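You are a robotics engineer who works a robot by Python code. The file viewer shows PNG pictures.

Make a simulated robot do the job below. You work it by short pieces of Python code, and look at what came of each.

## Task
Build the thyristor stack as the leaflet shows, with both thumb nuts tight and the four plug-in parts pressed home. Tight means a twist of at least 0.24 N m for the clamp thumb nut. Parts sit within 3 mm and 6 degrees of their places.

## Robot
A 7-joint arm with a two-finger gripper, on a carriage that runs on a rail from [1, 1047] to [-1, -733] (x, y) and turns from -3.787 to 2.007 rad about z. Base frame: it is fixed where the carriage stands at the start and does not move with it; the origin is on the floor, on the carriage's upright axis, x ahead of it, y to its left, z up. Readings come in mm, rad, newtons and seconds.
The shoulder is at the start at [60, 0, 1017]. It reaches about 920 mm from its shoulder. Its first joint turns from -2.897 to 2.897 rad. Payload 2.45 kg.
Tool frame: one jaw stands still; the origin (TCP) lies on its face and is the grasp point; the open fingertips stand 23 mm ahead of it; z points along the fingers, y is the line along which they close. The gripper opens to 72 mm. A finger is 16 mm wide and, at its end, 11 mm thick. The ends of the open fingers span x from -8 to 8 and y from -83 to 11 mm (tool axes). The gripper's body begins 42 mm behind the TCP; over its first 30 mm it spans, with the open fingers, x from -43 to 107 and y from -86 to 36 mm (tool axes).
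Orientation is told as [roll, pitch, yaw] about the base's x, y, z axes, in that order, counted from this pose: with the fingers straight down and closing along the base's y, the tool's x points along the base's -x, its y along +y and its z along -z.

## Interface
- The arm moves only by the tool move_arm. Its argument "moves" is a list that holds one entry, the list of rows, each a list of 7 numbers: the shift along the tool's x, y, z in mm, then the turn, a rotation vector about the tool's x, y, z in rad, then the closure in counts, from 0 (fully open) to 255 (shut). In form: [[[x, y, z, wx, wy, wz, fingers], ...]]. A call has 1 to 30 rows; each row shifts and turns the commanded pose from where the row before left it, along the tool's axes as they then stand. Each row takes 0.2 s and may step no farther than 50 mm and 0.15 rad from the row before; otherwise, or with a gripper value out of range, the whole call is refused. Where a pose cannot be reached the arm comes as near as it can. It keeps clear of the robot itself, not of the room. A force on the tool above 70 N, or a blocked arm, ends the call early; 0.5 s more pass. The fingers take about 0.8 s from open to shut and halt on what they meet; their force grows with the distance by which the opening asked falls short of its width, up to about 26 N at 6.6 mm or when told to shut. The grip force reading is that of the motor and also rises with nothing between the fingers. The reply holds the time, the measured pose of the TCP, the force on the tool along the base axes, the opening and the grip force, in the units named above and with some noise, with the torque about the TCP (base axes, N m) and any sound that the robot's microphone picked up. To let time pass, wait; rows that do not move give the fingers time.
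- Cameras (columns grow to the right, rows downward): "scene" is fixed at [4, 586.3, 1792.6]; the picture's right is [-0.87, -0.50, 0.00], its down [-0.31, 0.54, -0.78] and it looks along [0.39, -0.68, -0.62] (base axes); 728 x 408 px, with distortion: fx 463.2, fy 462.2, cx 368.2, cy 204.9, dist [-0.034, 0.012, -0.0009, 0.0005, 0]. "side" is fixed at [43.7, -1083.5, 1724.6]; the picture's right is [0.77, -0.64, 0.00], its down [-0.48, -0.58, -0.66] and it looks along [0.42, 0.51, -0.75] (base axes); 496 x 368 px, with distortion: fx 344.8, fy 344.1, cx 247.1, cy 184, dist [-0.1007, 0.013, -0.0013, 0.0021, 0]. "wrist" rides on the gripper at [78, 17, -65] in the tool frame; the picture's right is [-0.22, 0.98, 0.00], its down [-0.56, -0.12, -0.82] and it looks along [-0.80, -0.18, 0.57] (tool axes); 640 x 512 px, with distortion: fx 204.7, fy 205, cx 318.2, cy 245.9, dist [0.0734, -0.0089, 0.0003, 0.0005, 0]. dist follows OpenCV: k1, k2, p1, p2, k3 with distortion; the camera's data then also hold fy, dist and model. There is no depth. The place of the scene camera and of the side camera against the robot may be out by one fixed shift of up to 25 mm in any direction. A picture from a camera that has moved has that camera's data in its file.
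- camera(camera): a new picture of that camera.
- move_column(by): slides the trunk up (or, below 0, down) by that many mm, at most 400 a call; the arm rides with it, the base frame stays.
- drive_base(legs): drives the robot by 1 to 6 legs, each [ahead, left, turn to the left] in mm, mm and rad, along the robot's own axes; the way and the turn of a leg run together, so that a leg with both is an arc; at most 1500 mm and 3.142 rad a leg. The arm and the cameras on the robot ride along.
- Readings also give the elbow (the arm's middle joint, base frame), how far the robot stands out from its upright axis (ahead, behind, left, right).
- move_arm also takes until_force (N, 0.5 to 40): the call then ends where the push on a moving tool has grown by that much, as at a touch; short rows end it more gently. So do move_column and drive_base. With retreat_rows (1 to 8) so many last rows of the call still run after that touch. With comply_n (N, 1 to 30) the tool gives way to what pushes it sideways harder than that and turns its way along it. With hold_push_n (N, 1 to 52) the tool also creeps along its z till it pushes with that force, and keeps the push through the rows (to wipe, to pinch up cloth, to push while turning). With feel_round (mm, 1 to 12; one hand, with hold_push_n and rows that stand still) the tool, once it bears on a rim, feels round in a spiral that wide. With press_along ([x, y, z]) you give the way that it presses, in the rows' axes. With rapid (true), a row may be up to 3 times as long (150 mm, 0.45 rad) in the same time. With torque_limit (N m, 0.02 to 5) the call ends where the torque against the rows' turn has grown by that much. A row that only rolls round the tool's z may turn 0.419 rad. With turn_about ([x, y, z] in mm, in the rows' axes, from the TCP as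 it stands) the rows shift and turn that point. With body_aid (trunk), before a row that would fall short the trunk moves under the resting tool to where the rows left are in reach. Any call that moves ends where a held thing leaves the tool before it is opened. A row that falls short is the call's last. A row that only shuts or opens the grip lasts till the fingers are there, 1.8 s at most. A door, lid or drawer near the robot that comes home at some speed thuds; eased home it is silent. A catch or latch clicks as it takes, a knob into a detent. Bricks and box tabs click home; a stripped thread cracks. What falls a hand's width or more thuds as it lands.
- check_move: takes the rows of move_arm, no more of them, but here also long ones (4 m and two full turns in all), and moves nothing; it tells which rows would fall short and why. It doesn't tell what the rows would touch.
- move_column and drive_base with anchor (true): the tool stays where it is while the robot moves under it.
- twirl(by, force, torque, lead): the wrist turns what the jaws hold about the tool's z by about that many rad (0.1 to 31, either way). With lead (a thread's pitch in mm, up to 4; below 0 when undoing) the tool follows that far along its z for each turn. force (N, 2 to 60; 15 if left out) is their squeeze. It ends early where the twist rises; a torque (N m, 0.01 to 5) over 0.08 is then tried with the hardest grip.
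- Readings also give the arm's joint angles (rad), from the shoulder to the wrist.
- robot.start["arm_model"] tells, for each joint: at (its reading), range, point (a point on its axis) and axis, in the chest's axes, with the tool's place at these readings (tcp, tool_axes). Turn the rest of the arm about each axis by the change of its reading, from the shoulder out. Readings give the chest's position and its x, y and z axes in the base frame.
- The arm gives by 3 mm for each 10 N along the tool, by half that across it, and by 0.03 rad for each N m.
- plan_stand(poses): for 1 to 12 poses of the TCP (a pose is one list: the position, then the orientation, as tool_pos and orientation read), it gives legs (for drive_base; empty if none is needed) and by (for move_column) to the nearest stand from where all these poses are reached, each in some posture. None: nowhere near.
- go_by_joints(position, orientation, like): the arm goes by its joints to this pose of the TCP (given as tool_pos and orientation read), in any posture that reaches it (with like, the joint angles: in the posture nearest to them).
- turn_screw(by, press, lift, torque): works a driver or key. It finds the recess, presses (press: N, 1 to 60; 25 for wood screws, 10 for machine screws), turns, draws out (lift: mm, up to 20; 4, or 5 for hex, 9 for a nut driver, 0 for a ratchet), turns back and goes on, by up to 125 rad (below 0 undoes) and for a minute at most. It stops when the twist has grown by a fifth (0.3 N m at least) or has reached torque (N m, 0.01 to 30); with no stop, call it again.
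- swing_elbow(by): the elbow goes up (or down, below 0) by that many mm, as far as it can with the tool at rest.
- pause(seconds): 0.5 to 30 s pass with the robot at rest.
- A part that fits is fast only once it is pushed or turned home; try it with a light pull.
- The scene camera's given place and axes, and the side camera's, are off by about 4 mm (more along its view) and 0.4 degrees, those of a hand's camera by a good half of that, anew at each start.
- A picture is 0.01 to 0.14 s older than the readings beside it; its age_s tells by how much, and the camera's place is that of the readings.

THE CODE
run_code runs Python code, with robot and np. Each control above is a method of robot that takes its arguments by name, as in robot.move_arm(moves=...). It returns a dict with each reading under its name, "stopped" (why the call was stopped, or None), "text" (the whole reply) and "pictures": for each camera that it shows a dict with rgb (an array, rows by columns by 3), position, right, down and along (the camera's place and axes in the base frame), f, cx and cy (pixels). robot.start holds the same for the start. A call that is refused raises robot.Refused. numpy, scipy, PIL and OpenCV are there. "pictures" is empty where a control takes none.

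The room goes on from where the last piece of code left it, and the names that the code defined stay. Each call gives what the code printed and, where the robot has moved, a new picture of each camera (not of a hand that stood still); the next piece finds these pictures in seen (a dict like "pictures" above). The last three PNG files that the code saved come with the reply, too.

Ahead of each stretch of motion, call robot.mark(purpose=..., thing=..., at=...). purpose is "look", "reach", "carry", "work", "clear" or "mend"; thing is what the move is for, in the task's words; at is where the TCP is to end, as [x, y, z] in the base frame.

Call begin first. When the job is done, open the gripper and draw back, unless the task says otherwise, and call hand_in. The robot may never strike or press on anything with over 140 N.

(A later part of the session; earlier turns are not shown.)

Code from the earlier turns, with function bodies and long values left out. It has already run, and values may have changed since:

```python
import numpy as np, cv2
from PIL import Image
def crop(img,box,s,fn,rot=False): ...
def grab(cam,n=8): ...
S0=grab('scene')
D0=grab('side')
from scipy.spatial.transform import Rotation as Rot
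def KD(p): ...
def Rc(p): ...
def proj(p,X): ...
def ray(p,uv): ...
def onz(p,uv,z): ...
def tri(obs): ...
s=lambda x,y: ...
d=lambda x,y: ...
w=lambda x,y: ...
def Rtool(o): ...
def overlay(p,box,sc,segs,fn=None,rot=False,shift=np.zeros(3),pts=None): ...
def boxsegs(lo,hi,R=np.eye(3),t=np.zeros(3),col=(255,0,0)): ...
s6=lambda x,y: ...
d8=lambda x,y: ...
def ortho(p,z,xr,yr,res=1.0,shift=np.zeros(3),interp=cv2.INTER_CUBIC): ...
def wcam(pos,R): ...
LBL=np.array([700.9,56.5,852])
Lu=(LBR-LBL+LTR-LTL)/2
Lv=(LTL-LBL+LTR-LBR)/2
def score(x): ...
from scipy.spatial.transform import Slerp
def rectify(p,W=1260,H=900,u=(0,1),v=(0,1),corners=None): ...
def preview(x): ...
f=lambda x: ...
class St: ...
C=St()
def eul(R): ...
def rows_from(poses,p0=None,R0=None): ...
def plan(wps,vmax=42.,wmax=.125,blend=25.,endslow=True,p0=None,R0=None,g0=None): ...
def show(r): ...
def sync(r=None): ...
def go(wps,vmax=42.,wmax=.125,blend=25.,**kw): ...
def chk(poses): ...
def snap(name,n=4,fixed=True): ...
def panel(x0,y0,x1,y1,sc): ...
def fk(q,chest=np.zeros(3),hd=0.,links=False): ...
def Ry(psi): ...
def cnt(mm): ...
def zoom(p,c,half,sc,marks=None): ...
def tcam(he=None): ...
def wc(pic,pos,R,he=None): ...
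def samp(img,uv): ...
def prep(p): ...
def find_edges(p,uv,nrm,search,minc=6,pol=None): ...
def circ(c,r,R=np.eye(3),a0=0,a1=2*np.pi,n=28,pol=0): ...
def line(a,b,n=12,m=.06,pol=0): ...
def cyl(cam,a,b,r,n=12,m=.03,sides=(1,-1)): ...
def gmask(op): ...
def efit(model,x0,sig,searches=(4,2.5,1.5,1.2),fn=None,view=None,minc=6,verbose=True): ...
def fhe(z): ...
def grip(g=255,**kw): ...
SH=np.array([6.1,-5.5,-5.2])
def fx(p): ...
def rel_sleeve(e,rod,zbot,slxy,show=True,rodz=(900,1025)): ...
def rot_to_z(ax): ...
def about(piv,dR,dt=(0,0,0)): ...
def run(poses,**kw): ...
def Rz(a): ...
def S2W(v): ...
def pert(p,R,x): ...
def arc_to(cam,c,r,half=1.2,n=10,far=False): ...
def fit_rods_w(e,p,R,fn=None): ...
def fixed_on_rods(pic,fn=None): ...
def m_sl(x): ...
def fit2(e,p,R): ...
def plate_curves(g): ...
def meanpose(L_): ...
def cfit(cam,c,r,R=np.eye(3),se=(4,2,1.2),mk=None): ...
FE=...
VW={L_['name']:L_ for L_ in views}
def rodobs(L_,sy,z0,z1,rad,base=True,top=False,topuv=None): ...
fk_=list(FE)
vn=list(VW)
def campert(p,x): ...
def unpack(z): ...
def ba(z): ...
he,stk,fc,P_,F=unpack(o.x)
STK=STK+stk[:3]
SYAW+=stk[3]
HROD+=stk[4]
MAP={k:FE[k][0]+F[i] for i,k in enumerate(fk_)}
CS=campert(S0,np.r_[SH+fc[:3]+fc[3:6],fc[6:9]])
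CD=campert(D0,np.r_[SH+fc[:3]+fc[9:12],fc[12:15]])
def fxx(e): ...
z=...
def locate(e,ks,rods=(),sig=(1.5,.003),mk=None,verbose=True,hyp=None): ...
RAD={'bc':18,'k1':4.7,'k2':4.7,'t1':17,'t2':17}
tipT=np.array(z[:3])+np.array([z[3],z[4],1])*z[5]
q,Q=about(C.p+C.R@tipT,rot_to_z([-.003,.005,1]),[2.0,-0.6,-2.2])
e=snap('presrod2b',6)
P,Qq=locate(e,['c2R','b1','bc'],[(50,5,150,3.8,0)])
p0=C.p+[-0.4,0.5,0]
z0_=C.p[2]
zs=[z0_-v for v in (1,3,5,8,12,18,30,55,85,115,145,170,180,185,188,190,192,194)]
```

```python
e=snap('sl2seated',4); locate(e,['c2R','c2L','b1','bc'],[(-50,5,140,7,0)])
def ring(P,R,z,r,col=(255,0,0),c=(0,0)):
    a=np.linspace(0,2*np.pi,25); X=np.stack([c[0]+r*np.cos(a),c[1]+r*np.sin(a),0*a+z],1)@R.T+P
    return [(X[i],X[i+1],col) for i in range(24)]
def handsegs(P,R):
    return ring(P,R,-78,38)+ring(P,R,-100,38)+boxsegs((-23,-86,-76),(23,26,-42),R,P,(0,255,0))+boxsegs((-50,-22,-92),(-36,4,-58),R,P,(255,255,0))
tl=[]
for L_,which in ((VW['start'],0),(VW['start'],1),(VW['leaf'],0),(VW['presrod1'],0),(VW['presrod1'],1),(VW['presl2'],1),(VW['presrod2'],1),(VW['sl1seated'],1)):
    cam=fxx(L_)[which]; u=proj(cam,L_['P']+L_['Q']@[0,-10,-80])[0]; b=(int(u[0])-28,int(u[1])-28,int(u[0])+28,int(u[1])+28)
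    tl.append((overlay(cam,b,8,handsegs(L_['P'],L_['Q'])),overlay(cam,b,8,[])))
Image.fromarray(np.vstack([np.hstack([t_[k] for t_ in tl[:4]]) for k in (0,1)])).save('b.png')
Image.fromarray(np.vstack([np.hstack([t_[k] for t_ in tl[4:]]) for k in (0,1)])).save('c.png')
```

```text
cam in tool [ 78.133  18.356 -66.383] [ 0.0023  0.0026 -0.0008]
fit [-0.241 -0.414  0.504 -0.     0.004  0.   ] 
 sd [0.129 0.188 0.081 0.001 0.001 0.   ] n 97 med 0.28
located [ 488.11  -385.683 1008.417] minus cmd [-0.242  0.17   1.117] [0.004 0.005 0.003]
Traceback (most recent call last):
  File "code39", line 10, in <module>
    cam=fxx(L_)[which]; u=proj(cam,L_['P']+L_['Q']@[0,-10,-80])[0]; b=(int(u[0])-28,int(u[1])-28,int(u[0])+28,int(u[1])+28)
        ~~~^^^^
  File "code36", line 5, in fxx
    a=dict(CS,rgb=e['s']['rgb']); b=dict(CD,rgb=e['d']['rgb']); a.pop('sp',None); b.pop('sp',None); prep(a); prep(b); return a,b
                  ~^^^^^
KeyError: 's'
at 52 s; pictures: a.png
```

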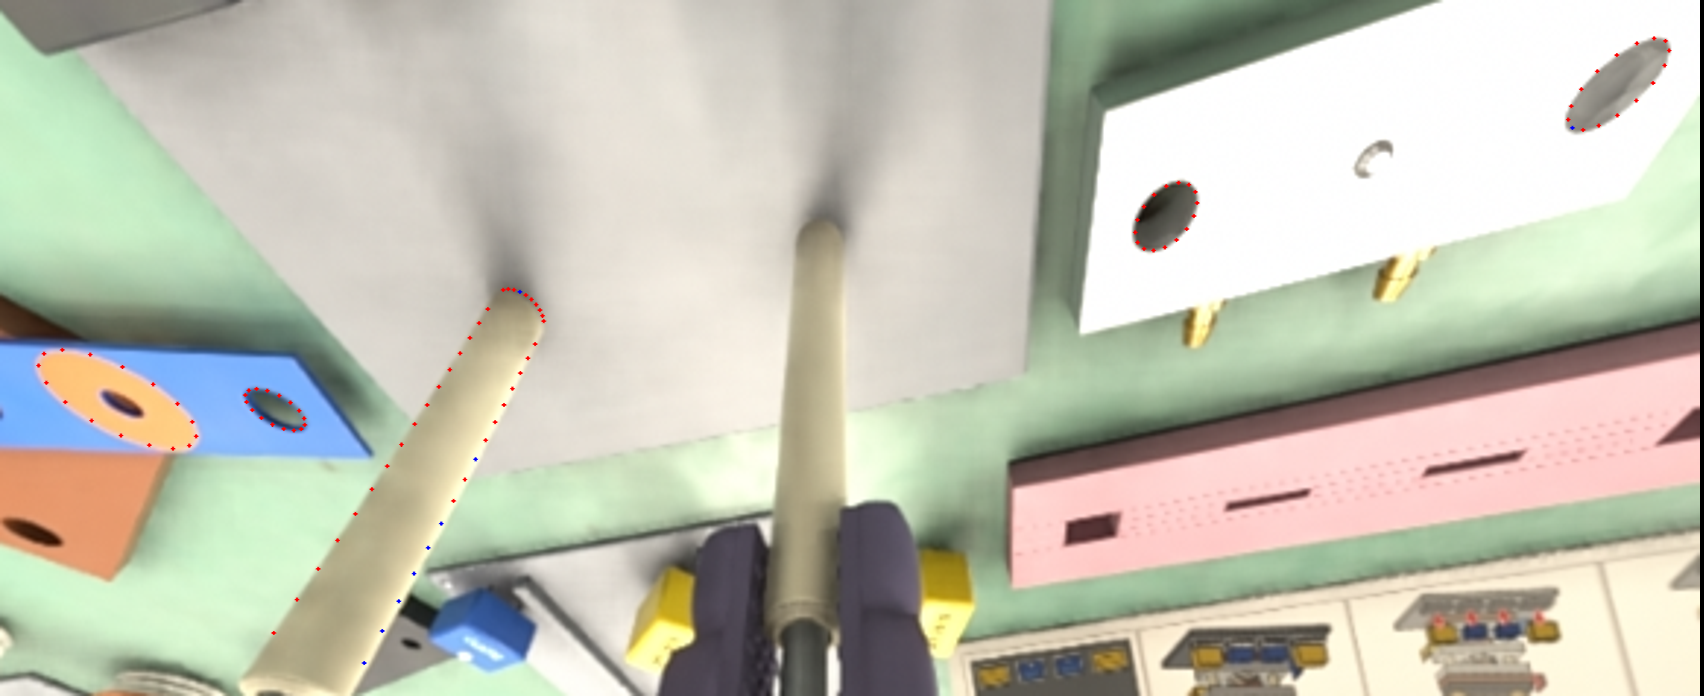

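```python
tl=[]
for L_,which in ((VW['start'],0),(VW['start'],1),(VW['leaf'],0),(VW['presrod1'],0),(VW['presrod1'],1),(VW['presl1'],1),(VW['presrod2'],1),(VW['sl1seated'],1)):
    cam=fxx(L_)[which]; u=proj(cam,L_['P']+L_['Q']@[0,-10,-80])[0]; b=(int(u[0])-28,int(u[1])-28,int(u[0])+28,int(u[1])+28)
    tl.append((overlay(cam,b,8,handsegs(L_['P'],L_['Q'])),overlay(cam,b,8,[])))
Image.fromarray(np.vstack([np.hstack([t_[k] for t_ in tl[:4]]) for k in (0,1)])).save('b.png')
Image.fromarray(np.vstack([np.hstack([t_[k] for t_ in tl[4:]]) for k in (0,1)])).save('c.png')
```

```text
at 52 s; pictures: b.png, c.png
```

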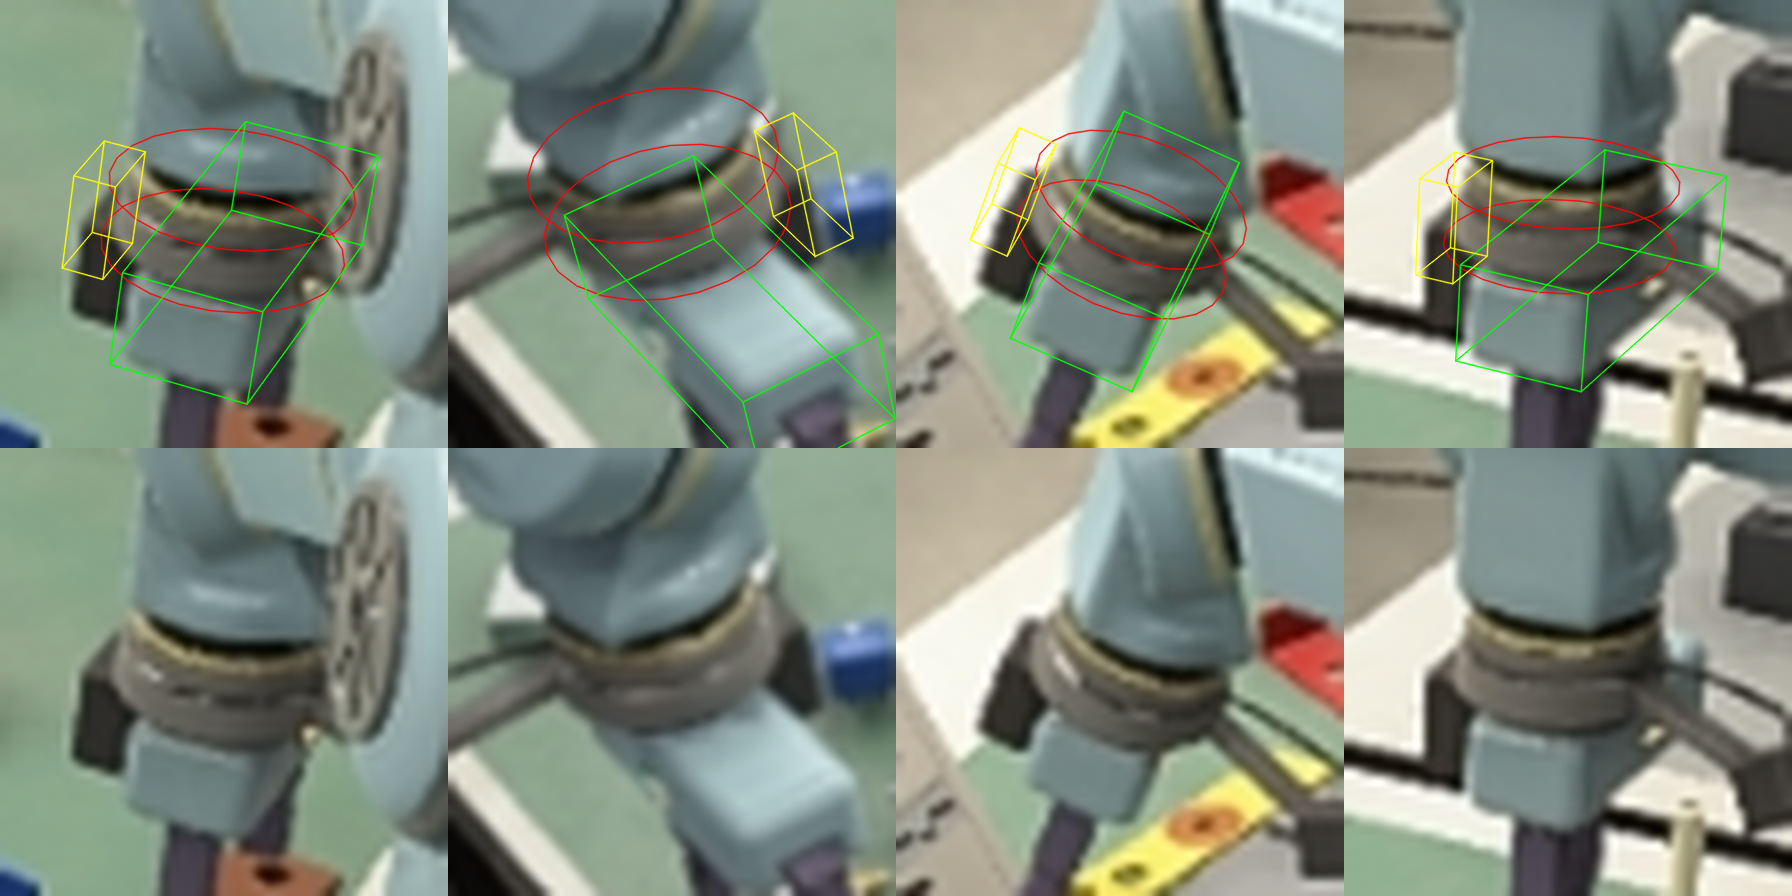

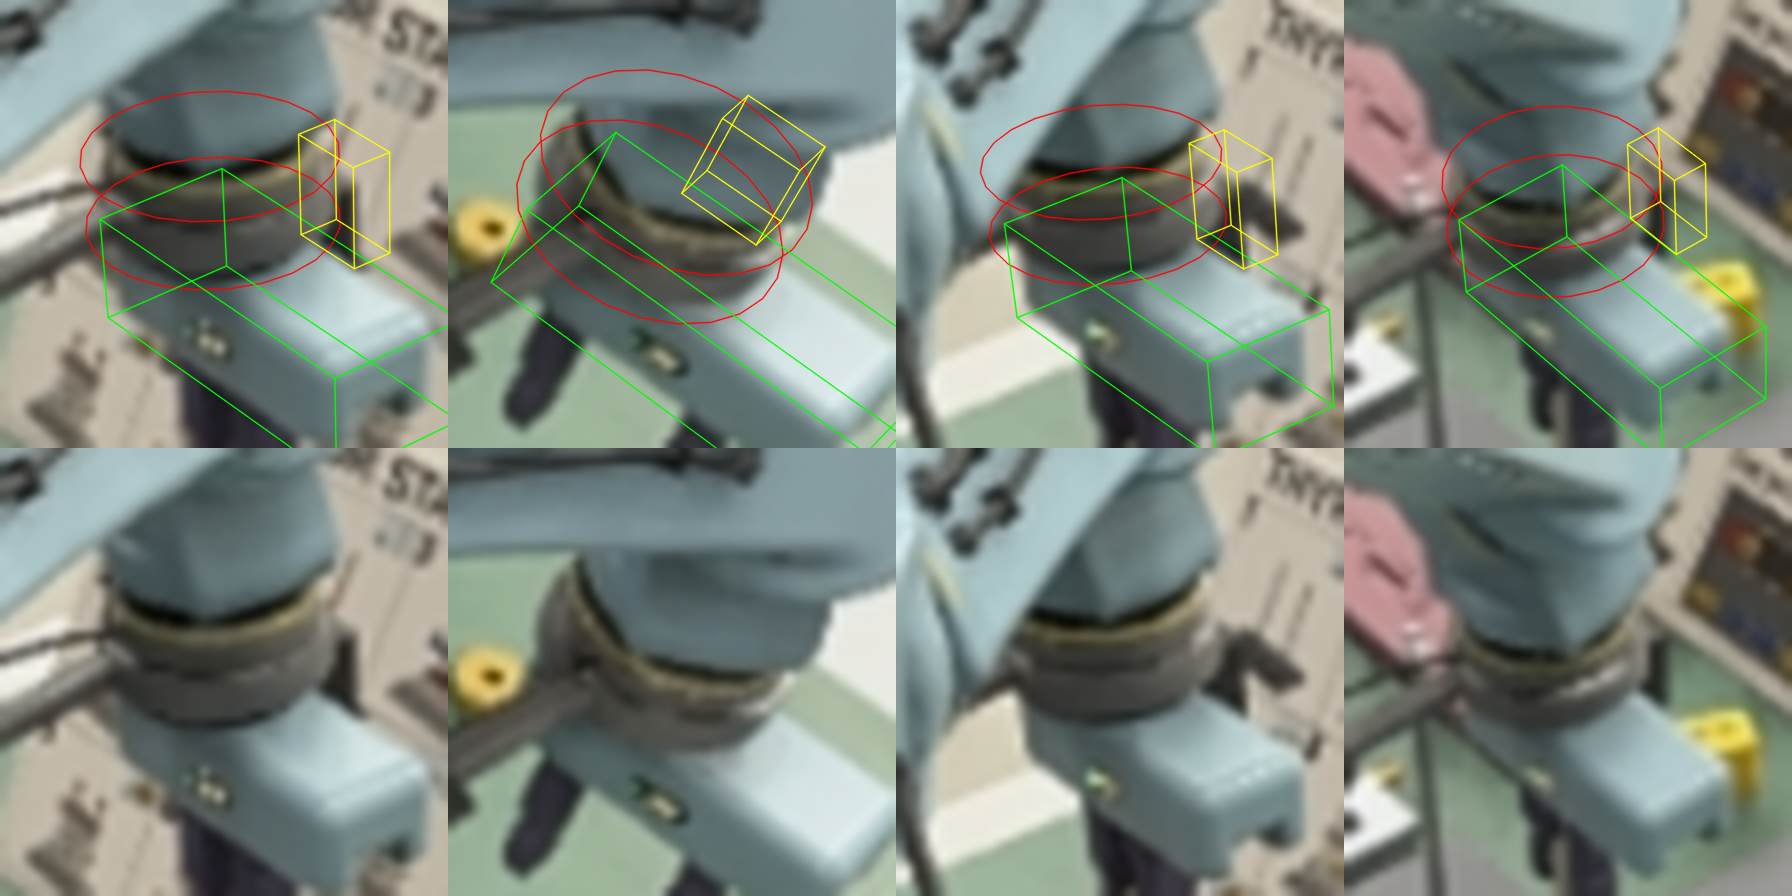

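```python
def boxpts(lo,hi,step=6):
    ax=[np.linspace(l,h,max(2,int(np.ceil((h-l)/step))+1)) for l,h in zip(lo,hi)]
    g=np.stack(np.meshgrid(*ax,indexing='ij'),-1).reshape(-1,3)
    on=((np.abs(g-lo)<1e-6)|(np.abs(g-hi)<1e-6)).any(1); return g[on]
def cylpts(r,z0,z1):
    a=np.linspace(0,2*np.pi,36,endpoint=False); return np.array([(r*np.cos(t_),r*np.sin(t_),z) for t_ in a for z in np.linspace(z0,z1,int(abs(z1-z0)/6)+2)])
HP={'body':boxpts((-23,-80,-76),(23,28,-42)),'box':boxpts((-43,-16,-84),(-23,16,-46)),'flange':cylpts(35,-76,-100),'link6':cylpts(43,-100,-220),
    'cam':boxpts((76,0,-92),(107,36,-55)),'strut':np.vstack([np.linspace((33,7+dy,-90+dz),(90,19+dy,-75+dz),10) for dy in (-8,8) for dz in (-6,18)]),'fixed':boxpts((-8,0,-42),(8,12,23),4)}
def hand_pts(g):
    op=72*(1-g/255.); return dict(HP,moving=boxpts((-8,-op-13,-42),(8,-op,23),4))
ZTAB=840.5
def clear(poses,skip=(),held=None,op=None):
    best={}
    prev=(C.p,C.R,C.g)
    for q,Q,g in poses:
        for u in (.33,.66,1):
            p=prev[0]+(q-prev[0])*u; R=Slerp([0,1],Rot.from_matrix([prev[1],Q]))(u).as_matrix()
            H=hand_pts(g if op is None else cnt(op))
            if held is not None: H['held']=held
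            for nm,X in H.items():
                if nm in skip: continue
                Xw=X@R.T+p; L=(Xw-STK)@Rz(SYAW)
                rr=np.hypot(L[:,0],np.abs(L[:,1])-50)
                dr=np.minimum(np.hypot(np.maximum(rr-3.9,0),np.maximum(L[:,2]-HROD,0)),np.hypot(np.maximum(rr-7,0),np.maximum(L[:,2]-148,0)))
                Y=Xw-(LBL+[8,-6,-8]); a=np.clip(Y@Lu/(Lu@Lu),0,1); b=np.clip(Y@Lv/(Lv@Lv),0,1); dl=np.linalg.norm(Y-a[:,None]*Lu-b[:,None]*Lv,axis=1)
                for ob,dd in (('rod',dr.min()),('leaflet',dl.min()),('table',Xw[:,2].min()-ZTAB)):
                    k=(nm,ob); best[k]=min(best.get(k,1e9),dd)
        prev=(q,Q,g)
    print('clear:',[(k,round(float(v),1)) for k,v in sorted(best.items(),key=lambda kv:kv[1])[:5]])
def rect(c,R,lx,ly,n=14):
    cs=[np.array(c)+R@np.array([a*lx/2,b*ly/2,0]) for a,b in ((1,1),(1,-1),(-1,-1),(-1,1))]
    return [line(cs[i],cs[(i+1)%4],n) for i in range(4)]
cam=VW['start']['cam']; prep(cam)
def dims(cam,h1,h2,w0,l0=140,off=0):
    c=(h1+h2)/2; dv=h2-h1; a=np.arctan2(dv[1],dv[0])
    return efit(lambda x:[(cam,rect(c+Rz(a)@[x[2],x[3],0],Rz(a),x[0],x[1]),None)],[l0,w0,off,0],[4,4,1,.5],searches=(2.5,1.5,1),fn='a.png')
dims(cam,MAP['c1L'],MAP['c1R'],55); dims(VW['sl1seated']['cam'],MAP['b1'],MAP['b2'],40,160,10); dims(cam,MAP['n1'],MAP['n2'],50)
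```

```text
fit [141.513  56.446  -0.312   0.049] 
 sd [0.174 0.152 0.087 0.075] n 56 med 0.07
fit [156.474  39.541   8.947   0.053] 
 sd [0.145 0.129 0.072 0.064] n 56 med 0.1
fit [139.897  49.574  -0.247  -0.063] 
 sd [0.273 0.236 0.136 0.115] n 56 med 0.03
at 52 s; pictures: a.png
```

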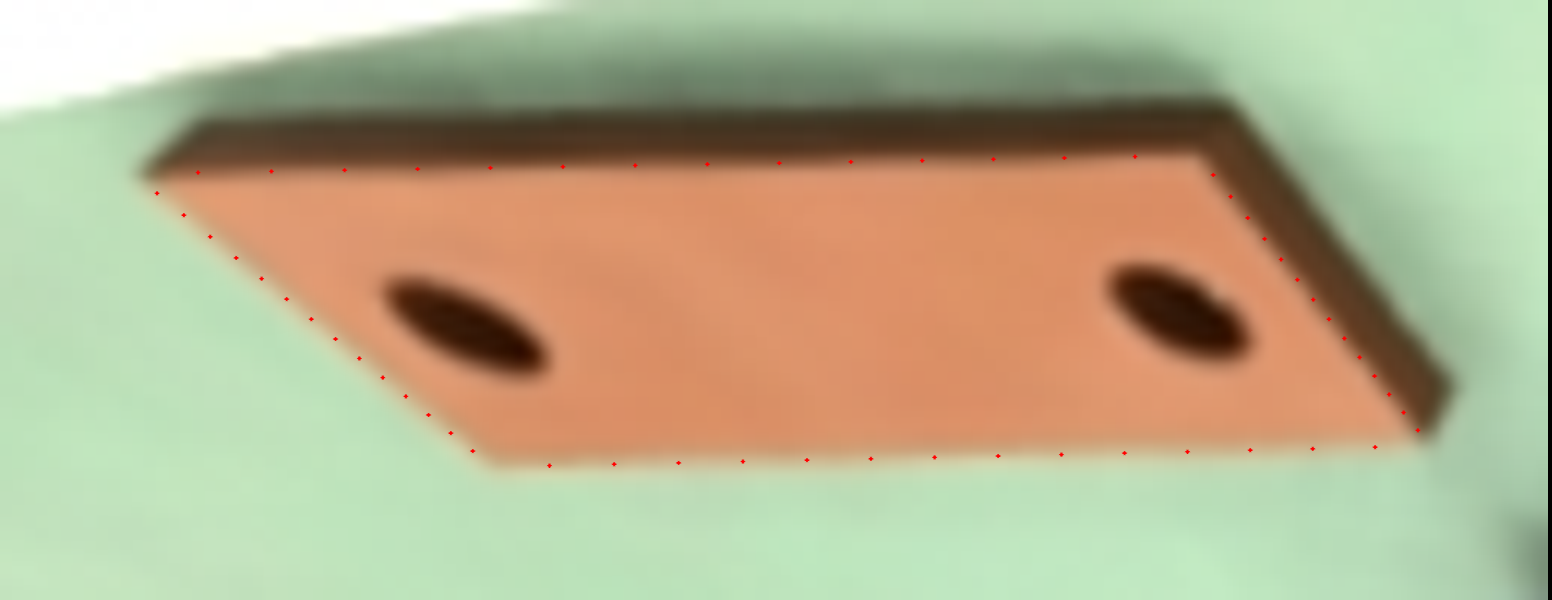

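```python
def grasp_for(h_cam,h_far,w,off=3.,gap=0.):
    """vertical grip across a plate; h_cam is the hole on the camera's side"""
    dv=(h_cam-h_far)[:2]; dv=dv/np.linalg.norm(dv); psi=np.arctan2(-dv[1],-dv[0]); R=Ry(psi)
    return (h_cam+h_far)/2+R@np.array([off,w/2+gap,0]),R,psi
gp,gR,psi=grasp_for(MAP['n2'],MAP['n1'],50,3,4); print(gp,psi)
C.p=C.p+[0,0,-0.3]; p0=C.p.copy()
robot.mark(purpose='clear',thing='second sleeve',at=[488,-383,1092])
run([(p0,C.R,cnt(26)),(p0+[0,1.5,0],C.R,cnt(32))])
robot.mark(purpose='reach',thing='lower insulator plate',at=[float(gp[0]),float(gp[1]),867])
ps=plan([(p0+[0,3,92],C.R,cnt(34)),((440,-500,1100),Ry(.4),cnt(50)),((370,-700,1010),Ry(1.15),cnt(66)),((gp[0],gp[1],935),gR,cnt(66)),((gp[0],gp[1],905),gR,cnt(66))],blend=18)
clear(ps); chk(ps)
```

```text
[ 351.583 -780.489  854.046] 1.4078195309579264
t 52.6 pos [488.3, -384.9, 1008.5] ori [0.006, -0.005, 0.0] F [-0.4, 0.4, 0.5]  T [0.04, 0.0, 0.01] open 32.1 gf 0.0 stop: None
   err [-0.052 -0.547  1.5  ] [ 0.005 -0.     0.   ] q [-0.463, 0.548, 0.225, 1.649, -0.445, 1.117, 0.44]
clear: [(('fixed', 'rod'), 1.3), (('body', 'rod'), 11.0), (('moving', 'rod'), 17.0), (('box', 'rod'), 25.2), (('fixed', 'table'), 41.5)]
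16 every row is in reach
at 53 s; pictures: scene, wrist, side
```

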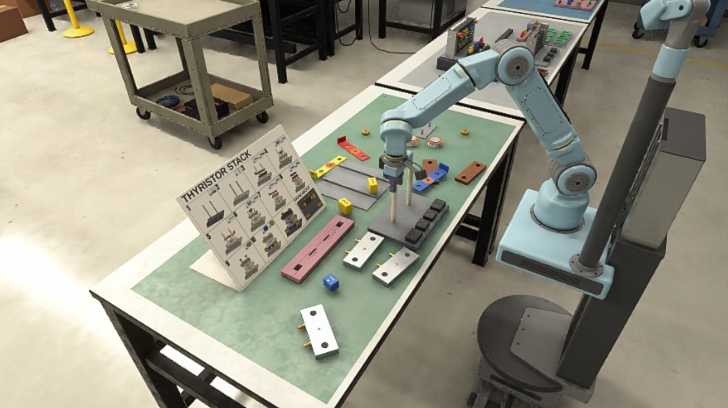

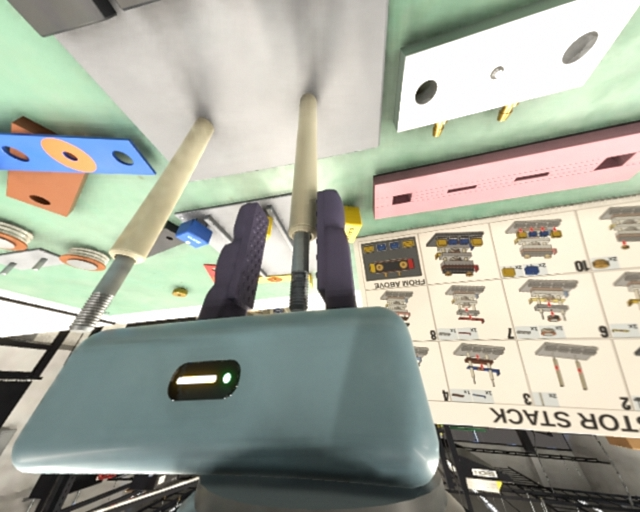

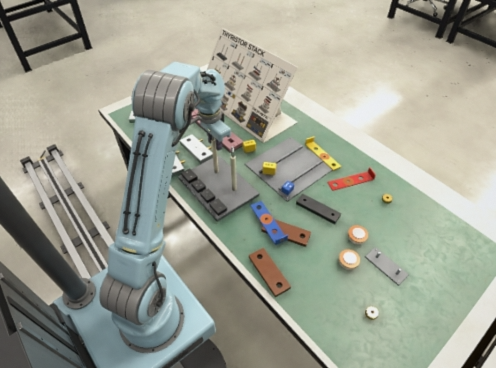

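```python
run(ps); e=snap('preins1',4)
def fit_plate(e,h1,h2,w,l=140,off=0,rh=8,P=None,R=None,sig=(3,3,1.5,.02,.004,.004),edges=(0,1,2,3),se=(5,3,1.5,1.2),fn='a.png',extra=None,cen=None):
    """plate with holes h1,h2 (top face), measured in the frame of pose P,R (default: commanded). returns centre, rotation"""
    P=C.p if P is None else P; R=C.R if R is None else R
    prep(e['w']); cam=wc(e['w'],P,R); mk=gmask(e['r']['opening'])
    c0=(h1+h2)/2; ex=(h2-h1)/np.linalg.norm(h2-h1); ey=np.cross([0,0,1],ex); ey/=np.linalg.norm(ey); R0_=np.stack([ex,ey,np.cross(ex,ey)],1)
    def pose(x): return c0+R0_@x[:3], R0_@Rot.from_rotvec([x[4],x[5],x[3]]).as_matrix()
    def m(x):
        c,Rp=pose(x); rc=rect(c+Rp@[off,0,0],Rp,l+x[6],w+x[6],20)
        cs=[circ(c+Rp@[s_,0,0],rh-x[6]/2,Rp) for s_ in (-50,50)]+[rc[i] for i in edges]
        if cen: cs.append(circ(c,cen,Rp))
        if extra: cs+=extra(cam,c,Rp)
        return [(cam,cs,mk)]
    x=efit(m,np.zeros(7),list(sig)+[.5],searches=se,fn=fn); c,Rp=pose(x)
    print('centre',c,'yaw',np.arctan2(Rp[1,0],Rp[0,0]).round(4),'normal',Rp[:,2],'in tool',R.T@(c-P)); return c,Rp
c,Rp=fit_plate(e,MAP['n1'],MAP['n2'],50)
```

```text
t 56.2 pos [350.7, -779.6, 904.1] ori [-0.002, -0.005, 1.407] F [0.5, 1.2, -0.1]  T [-0.02, -0.03, -0.02] open 66.2 gf 0.1 stop: None
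   err [-0.883  0.889 -0.9  ] [ 0.0046 -0.0028 -0.0008] q [0.379, 0.353, 0.094, 2.499, -0.18, 0.339, -1.684]
cam in tool [ 78.35   16.564 -65.226] [-0.0006  0.0007  0.0001]
fit [ 1.843 -0.18   1.978 -0.001  0.005 -0.007 -0.842] 
 sd [0.031 0.052 0.101 0.001 0.003 0.001 0.036] n 121 med 0.13
centre [ 380.208 -784.024  856.024] yaw -1.7344 normal [-0.004  0.007  1.   ] in tool [ -1.157 -28.82   48.976]
at 56 s; pictures: scene, wrist, side, a.png
```

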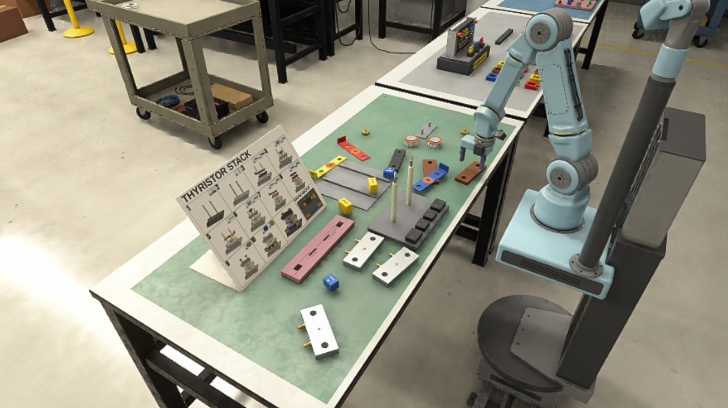

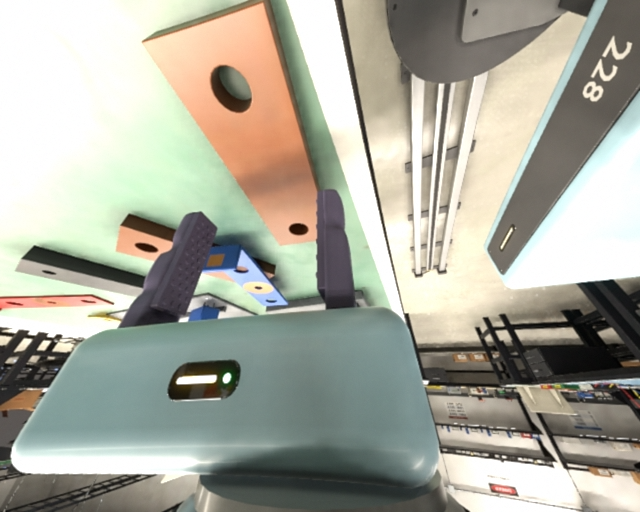

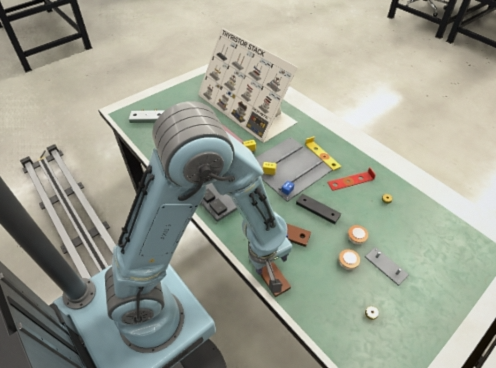

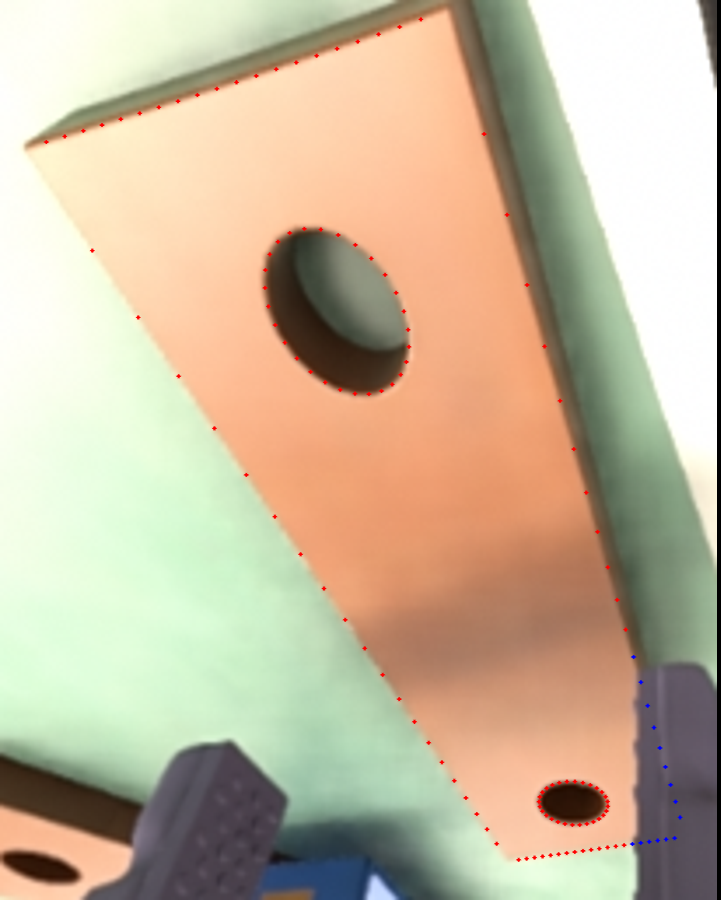

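```python
cam=wc(e['w'],C.p,C.R)
hc=c+Rp@[50,0,0]
t_=efit(lambda x:[(cam,[arc_to(cam,hc-[0,0,x[0]],8.3,.8,12,far=True)],None)],[12],[4],searches=(5,2,1.2))[0]
gp,gR,psi=grasp_for(c+Rp@[50,0,0],c-Rp@[50,0,0],50,3,0); zg=c[2]-t_+2+23; print(gp,zg)
ty=gR[:,1]
def descend_grip(gp,gR,zg,op0,op1,gap=3.,**kw):
    ty=gR[:,1]; z0=C.p[2]; ps=[]
    n=max(2,int(np.ceil((z0-zg-6)/22)))
    for i in range(1,n+1):
        u=i/n; ps.append((np.r_[(gp+ty*gap)[:2],z0+(zg+5-z0)*u],gR,cnt(op0)))
    ps+=[(np.r_[(gp+ty*gap*.5)[:2],zg],gR,cnt((op0+op1)/2)),(np.r_[(gp+ty*.1)[:2],zg],gR,cnt(op1))]
    return run(ps,**kw)
descend_grip(gp,gR,zg,63,57); r=grip(255)
e=snap('gripins1',4,fixed=False)
```

```text
fit [13.326] 
 sd [0.099] n 12 med 0.08
[ 355.054 -782.912  856.024] 867.6982303876272
t 57.1 pos [354.6, -781.9, 866.3] ori [-0.004, 0.002, 1.408] F [-0.3, 0.5, 0.3]  T [-0.04, -0.05, -0.01] open 56.3 gf 0.0 stop: None
   err [-0.355  0.996 -1.398] [-0.0026 -0.0036  0.0008] q [0.337, 0.468, 0.044, 2.512, -0.175, 0.185, -1.616]
t 58.2 pos [354.0, -783.3, 866.6] ori [-0.004, 0.003, 1.408] F [-0.4, -0.3, 0.6] [-0.01, -0.08, 0.47] T [-0.02, -0.01, 0.02] open 49.1 gf 25.7 stop: None
   err [-0.955 -0.404 -1.098] [-0.0036 -0.0035  0.0008] q [0.339, 0.468, 0.045, 2.51, -0.176, 0.187, -1.618]
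cam in tool [ 77.294  16.261 -65.434] [ 0.0001  0.0005 -0.0008]
at 58 s; pictures: scene, wrist, side
```

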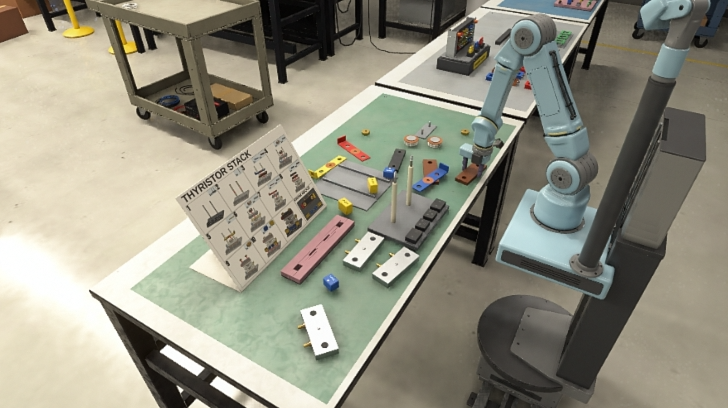

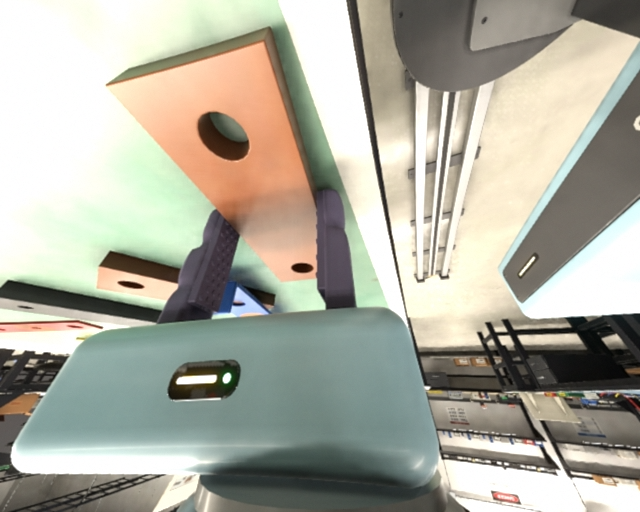

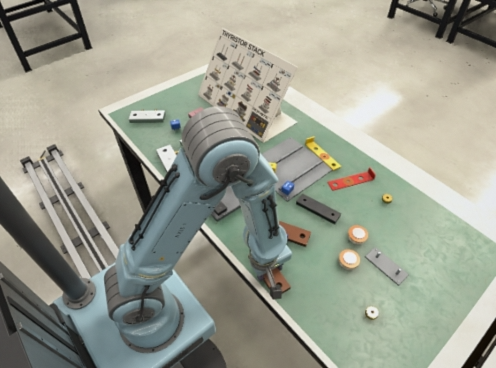

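```python
def inhand(e,cT,RT,w,**kw):
    """refit a held plate in the tool frame; cT,RT guess in tool frame"""
    c0=C.p+C.R@cT; Rp=C.R@RT
    c,Rp=fit_plate(e,c0-Rp@[50,0,0],c0+Rp@[50,0,0],w,**kw)
    return C.R.T@(c-C.p), C.R.T@Rp
def hand_for(cT,RT,ztop,flip=False,dxy=(0,0)):
    """tool pose that puts the plate's top centre over the stack at ztop; plate x (tool +x side) to -y unless flip"""
    Rw=Rz(SYAW+(np.pi/2 if flip else -np.pi/2)); R=Rw@RT.T
    return np.r_[STK[:2]+dxy,ztop]-R@cT,R
cT,RT=inhand(e,C.R.T@(c-C.p),C.R.T@Rp,49.2,rh=8.4,sig=(2,2,2,.02,.02,.02),l=139.2)
ZT=STK[2]+HROD
hp,hR=hand_for(cT,RT,ZT+13+9); print(hp,eul(hR))
held=boxpts((-70,-25,-13),(70,25,0))@RT.T+cT
robot.mark(purpose='carry',thing='lower insulator plate',at=[float(hp[0]),float(hp[1]),885])
p0=C.p.copy()
ps=plan([(p0+[0,0,50],None),((400,-640,1075),hR),((hp[0]-8,hp[1]-25,hp[2]+12),hR),(hp,hR)],blend=22)
clear(ps,held=held,op=50); chk(ps)
```

```text
fit [-0.531 -0.536 -0.764 -0.001 -0.002  0.007 -0.027] 
 sd [0.032 0.048 0.073 0.001 0.002 0.001 0.032] n 112 med 0.13
centre [ 379.765 -783.417  855.256] yaw -1.7356 normal [ 0.002 -0.001  1.   ] in tool [ -3.526 -24.564  12.442]
[ 461.604 -445.563 1080.103] [-0.002  0.001  1.555]
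clear: [(('held', 'rod'), 9.0), (('held', 'table'), 9.1), (('fixed', 'table'), 11.6), (('moving', 'table'), 11.6), (('moving', 'rod'), 21.1)]
13 every row is in reach
at 58 s; pictures: scene, wrist, side, a.png
```

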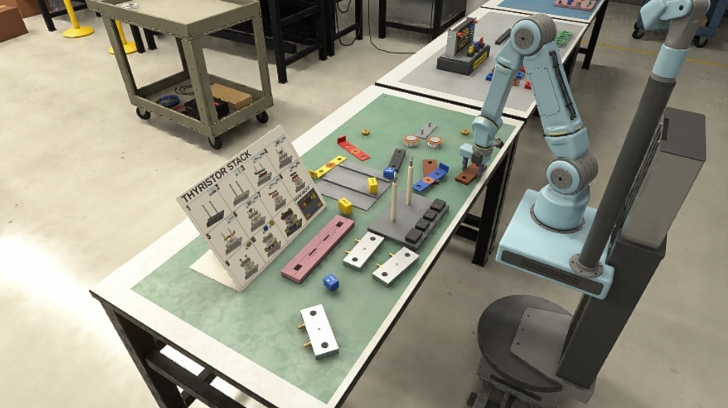

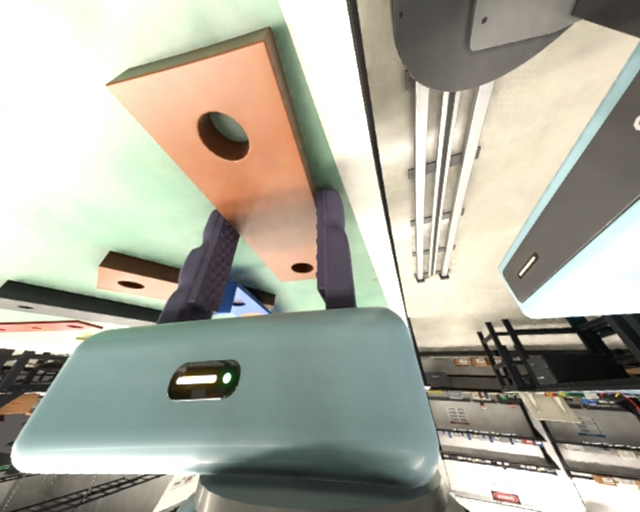

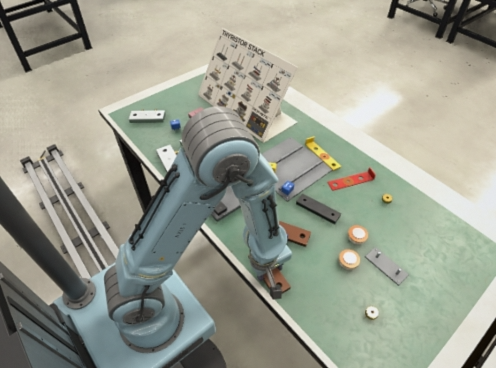

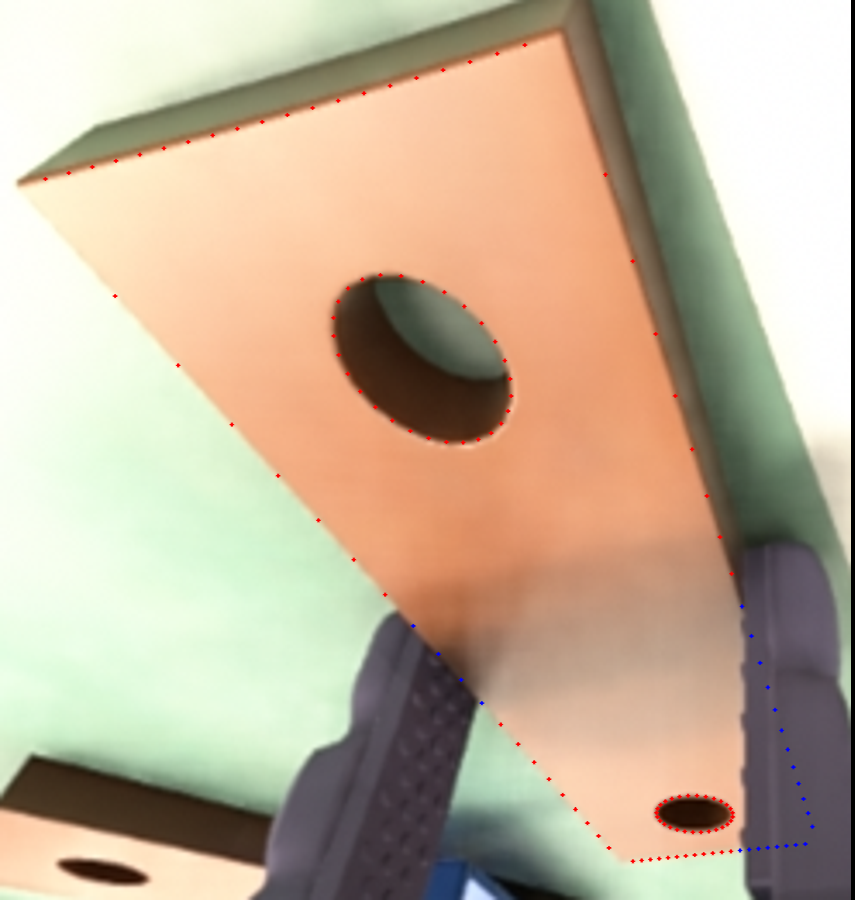

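```python
run(ps); e=snap('overins1',4)
cT,RT=inhand(e,cT,RT,49.2,rh=8.4,sig=(2,2,2,.02,.02,.02),l=139.2,fn='b.png')
cam=wc(e['w'],*meanpose(e))
sg=[(S2W((0,sy,0)),S2W((0,sy,HROD))) for sy in (50,-50)]
overlay(cam,(0,0,640,330),2.6,sg,'a.png',pts=list(MAP.values()))
```

```text
t 61.3 pos [460.7, -445.0, 1079.7] ori [0.0, -0.001, 1.551] F [-1.2, 1.5, -0.9]  T [-0.03, 0.01, 0.02] open 49.1 gf 25.6 stop: None
   err [-0.904  0.563 -0.403] [ 0.0016  0.0017 -0.0037] q [-0.223, 0.365, 0.422, 1.74, -0.515, 1.26, -1.192]
cam in tool [ 77.294  17.372 -65.577] [-0.0015  0.0001 -0.0006]
fit [ 0.044  0.017  0.002 -0.     0.002  0.    -0.054] 
 sd [0.032 0.05  0.073 0.001 0.003 0.001 0.034] n 111 med 0.17
centre [ 486.26  -442.485 1067.704] yaw -1.5885 normal [-0.002  0.     1.   ] in tool [ -3.482 -24.581  12.44 ]
at 61 s; pictures: scene, wrist, side, b.png, a.png
```

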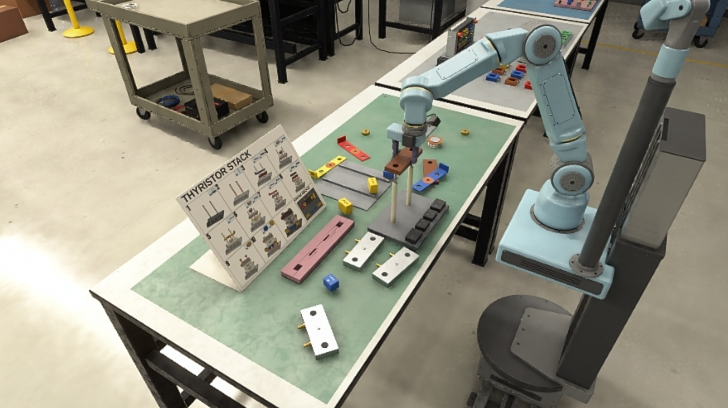

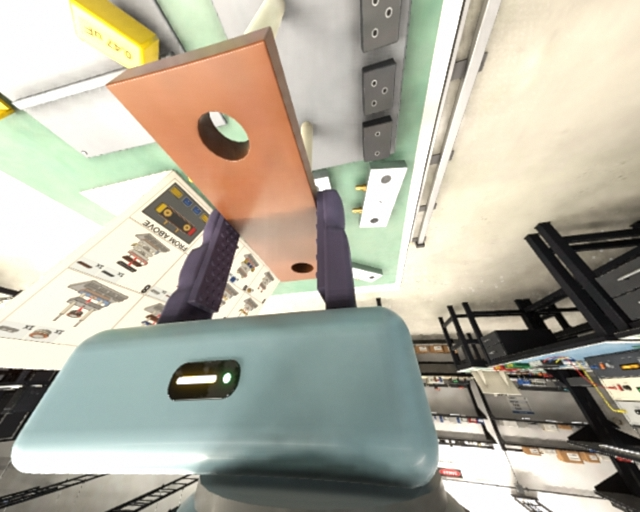

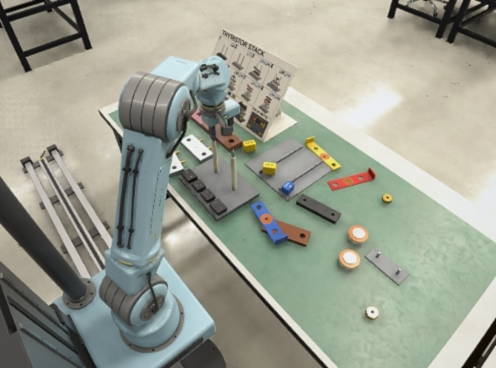

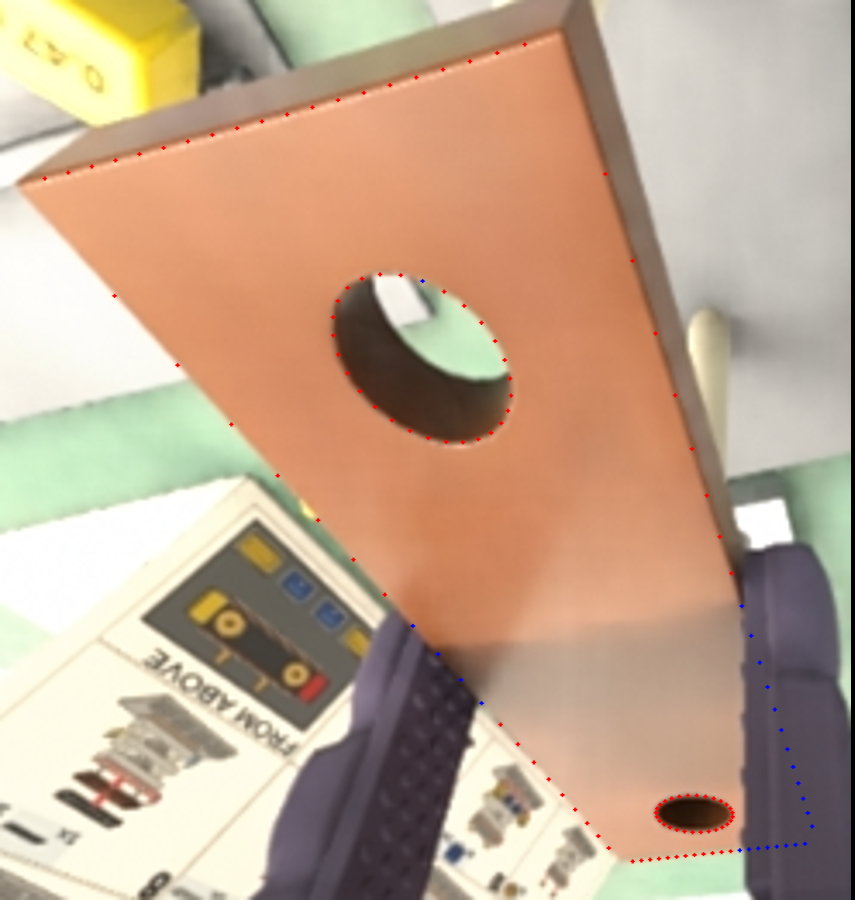

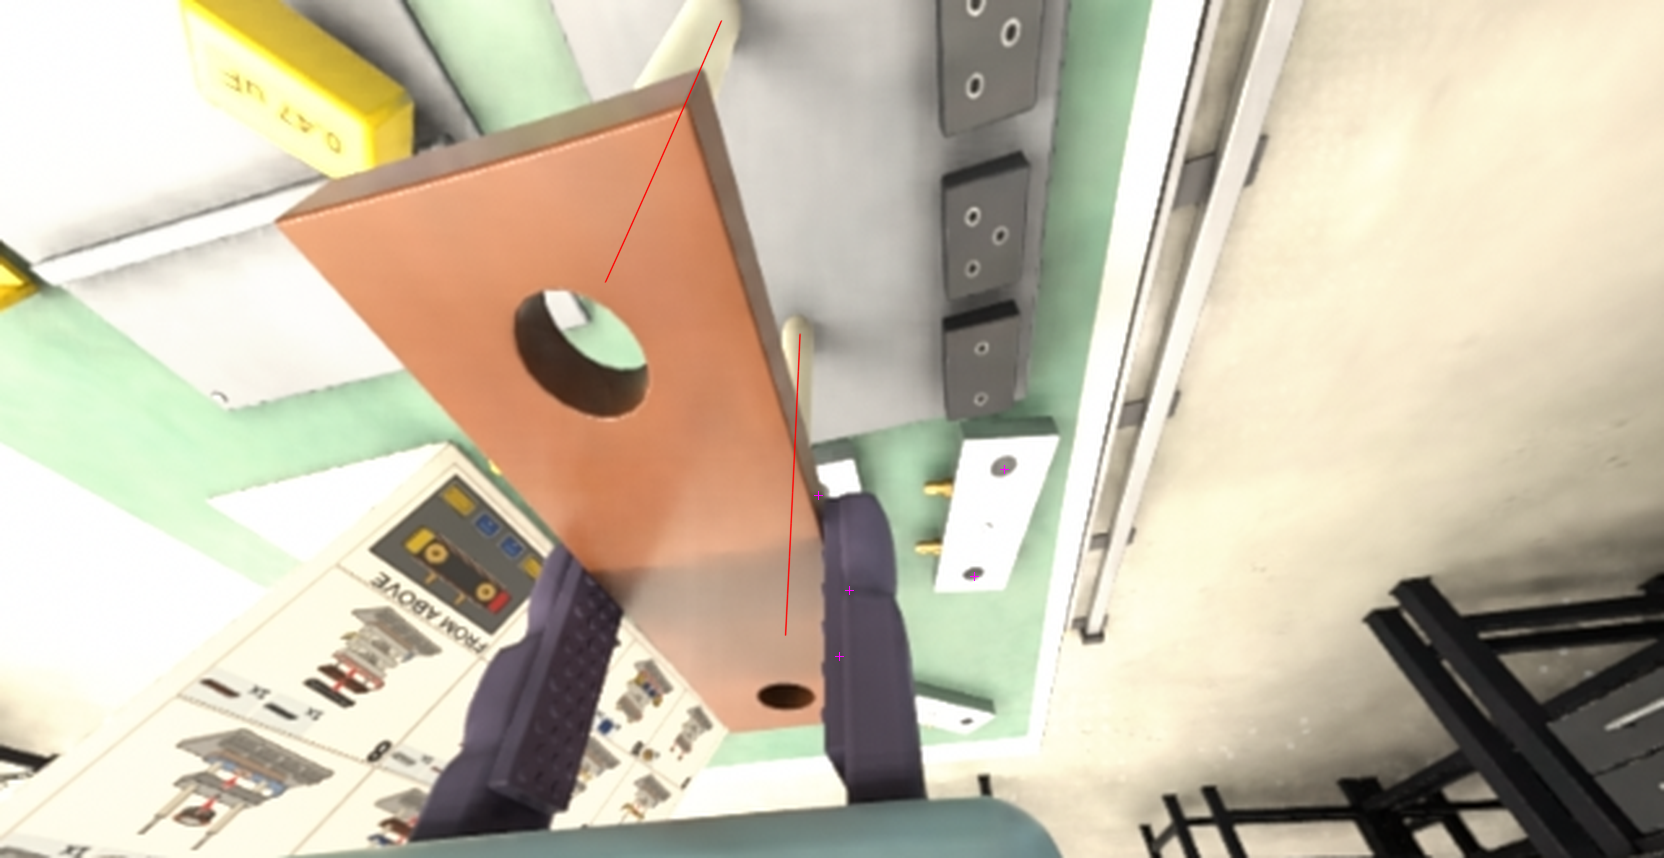

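```python
def heldmask(op,pts_tool,grow=3):
    m=gmask(op); t=tcam(); X=np.array(pts_tool); cc=(X-t['position'])@Rc(t).T; X=X[(cc[:,2]>0)&(np.hypot(cc[:,0],cc[:,1])<2.2*cc[:,2])]
    h=np.zeros_like(m); cv2.fillConvexPoly(h,cv2.convexHull(np.round(proj(t,X)).astype(np.int32)),1)
    return m&(1-cv2.dilate(h,np.ones((2*grow+1,2*grow+1),np.uint8)))
P,Qq=locate(e,['c1R','c1L'],[(50,3,60,7,0),(-50,3,70,7,None)],mk=heldmask(49,held))
print('plate vs stack',P+Qq@cT-STK,'yaw err',np.arctan2(*(Qq@RT)[[1,0],0])-(SYAW-np.pi/2))
w2=lambda x,y:((x+.5)/2.6-.5,(y+.5)/2.6-.5)
so={'s1a':(w(756,513),w2(980,399)),'s1b':(w(811,502),w2(981,348)),'s2a':(w(882,480),w2(972,268)),'s2b':(w(917,472),w2(972,216)),'s2c':(w(902,496),w2(1000,235)),'s3a':(w(985,460),w2(975,85)),'s3c':(w(1006,476),w2(1011,32))}
for k,(a,b) in so.items():
    X,er=tri([(VW['start']['cam'],a),(e['cam'],b)]); print(k,Rz(SYAW).T@(X-STK),er)
for k,a in (('s3b',w(1018,454)),('s4a',w(1084,451)),('s4b',w(1130,442))): print(k,Rz(SYAW).T@(onz(VW['start']['cam'],a,STK[2]+16)-STK))
```

```text
fit [-1.487 -0.372  3.422 -0.    -0.003 -0.004] 
 sd [0.446 0.342 0.476 0.002 0.002 0.001] n 83 med 0.27
located [ 458.964 -445.013 1083.394] minus cmd [-2.64   0.55   3.291] [ 0.002 -0.001 -0.007]
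plate vs stack [ -2.592   0.347 210.862] yaw err -0.007604659358294352
s1a [-87.086  96.792  17.538] [0.17, 0.21]
s1b [-87.072  70.853  16.95 ] [0.38, 0.54]
s2a [-82.603  35.782  16.633] [0.33, 0.58]
s2b [-82.273  17.568  17.002] [0.45, 0.92]
s2c [-93.594  26.661  17.091] [0.43, 0.81]
s3a [-82.747 -18.451  17.001] [0.51, 1.39]
s3c [-93.781 -27.185  16.948] [0.7, 2.07]
s3b [-81.709 -35.95   16.   ]
s4a [-86.816 -70.957  16.   ]
s4b [-86.335 -97.244  16.   ]
at 61 s; pictures: a.png
```

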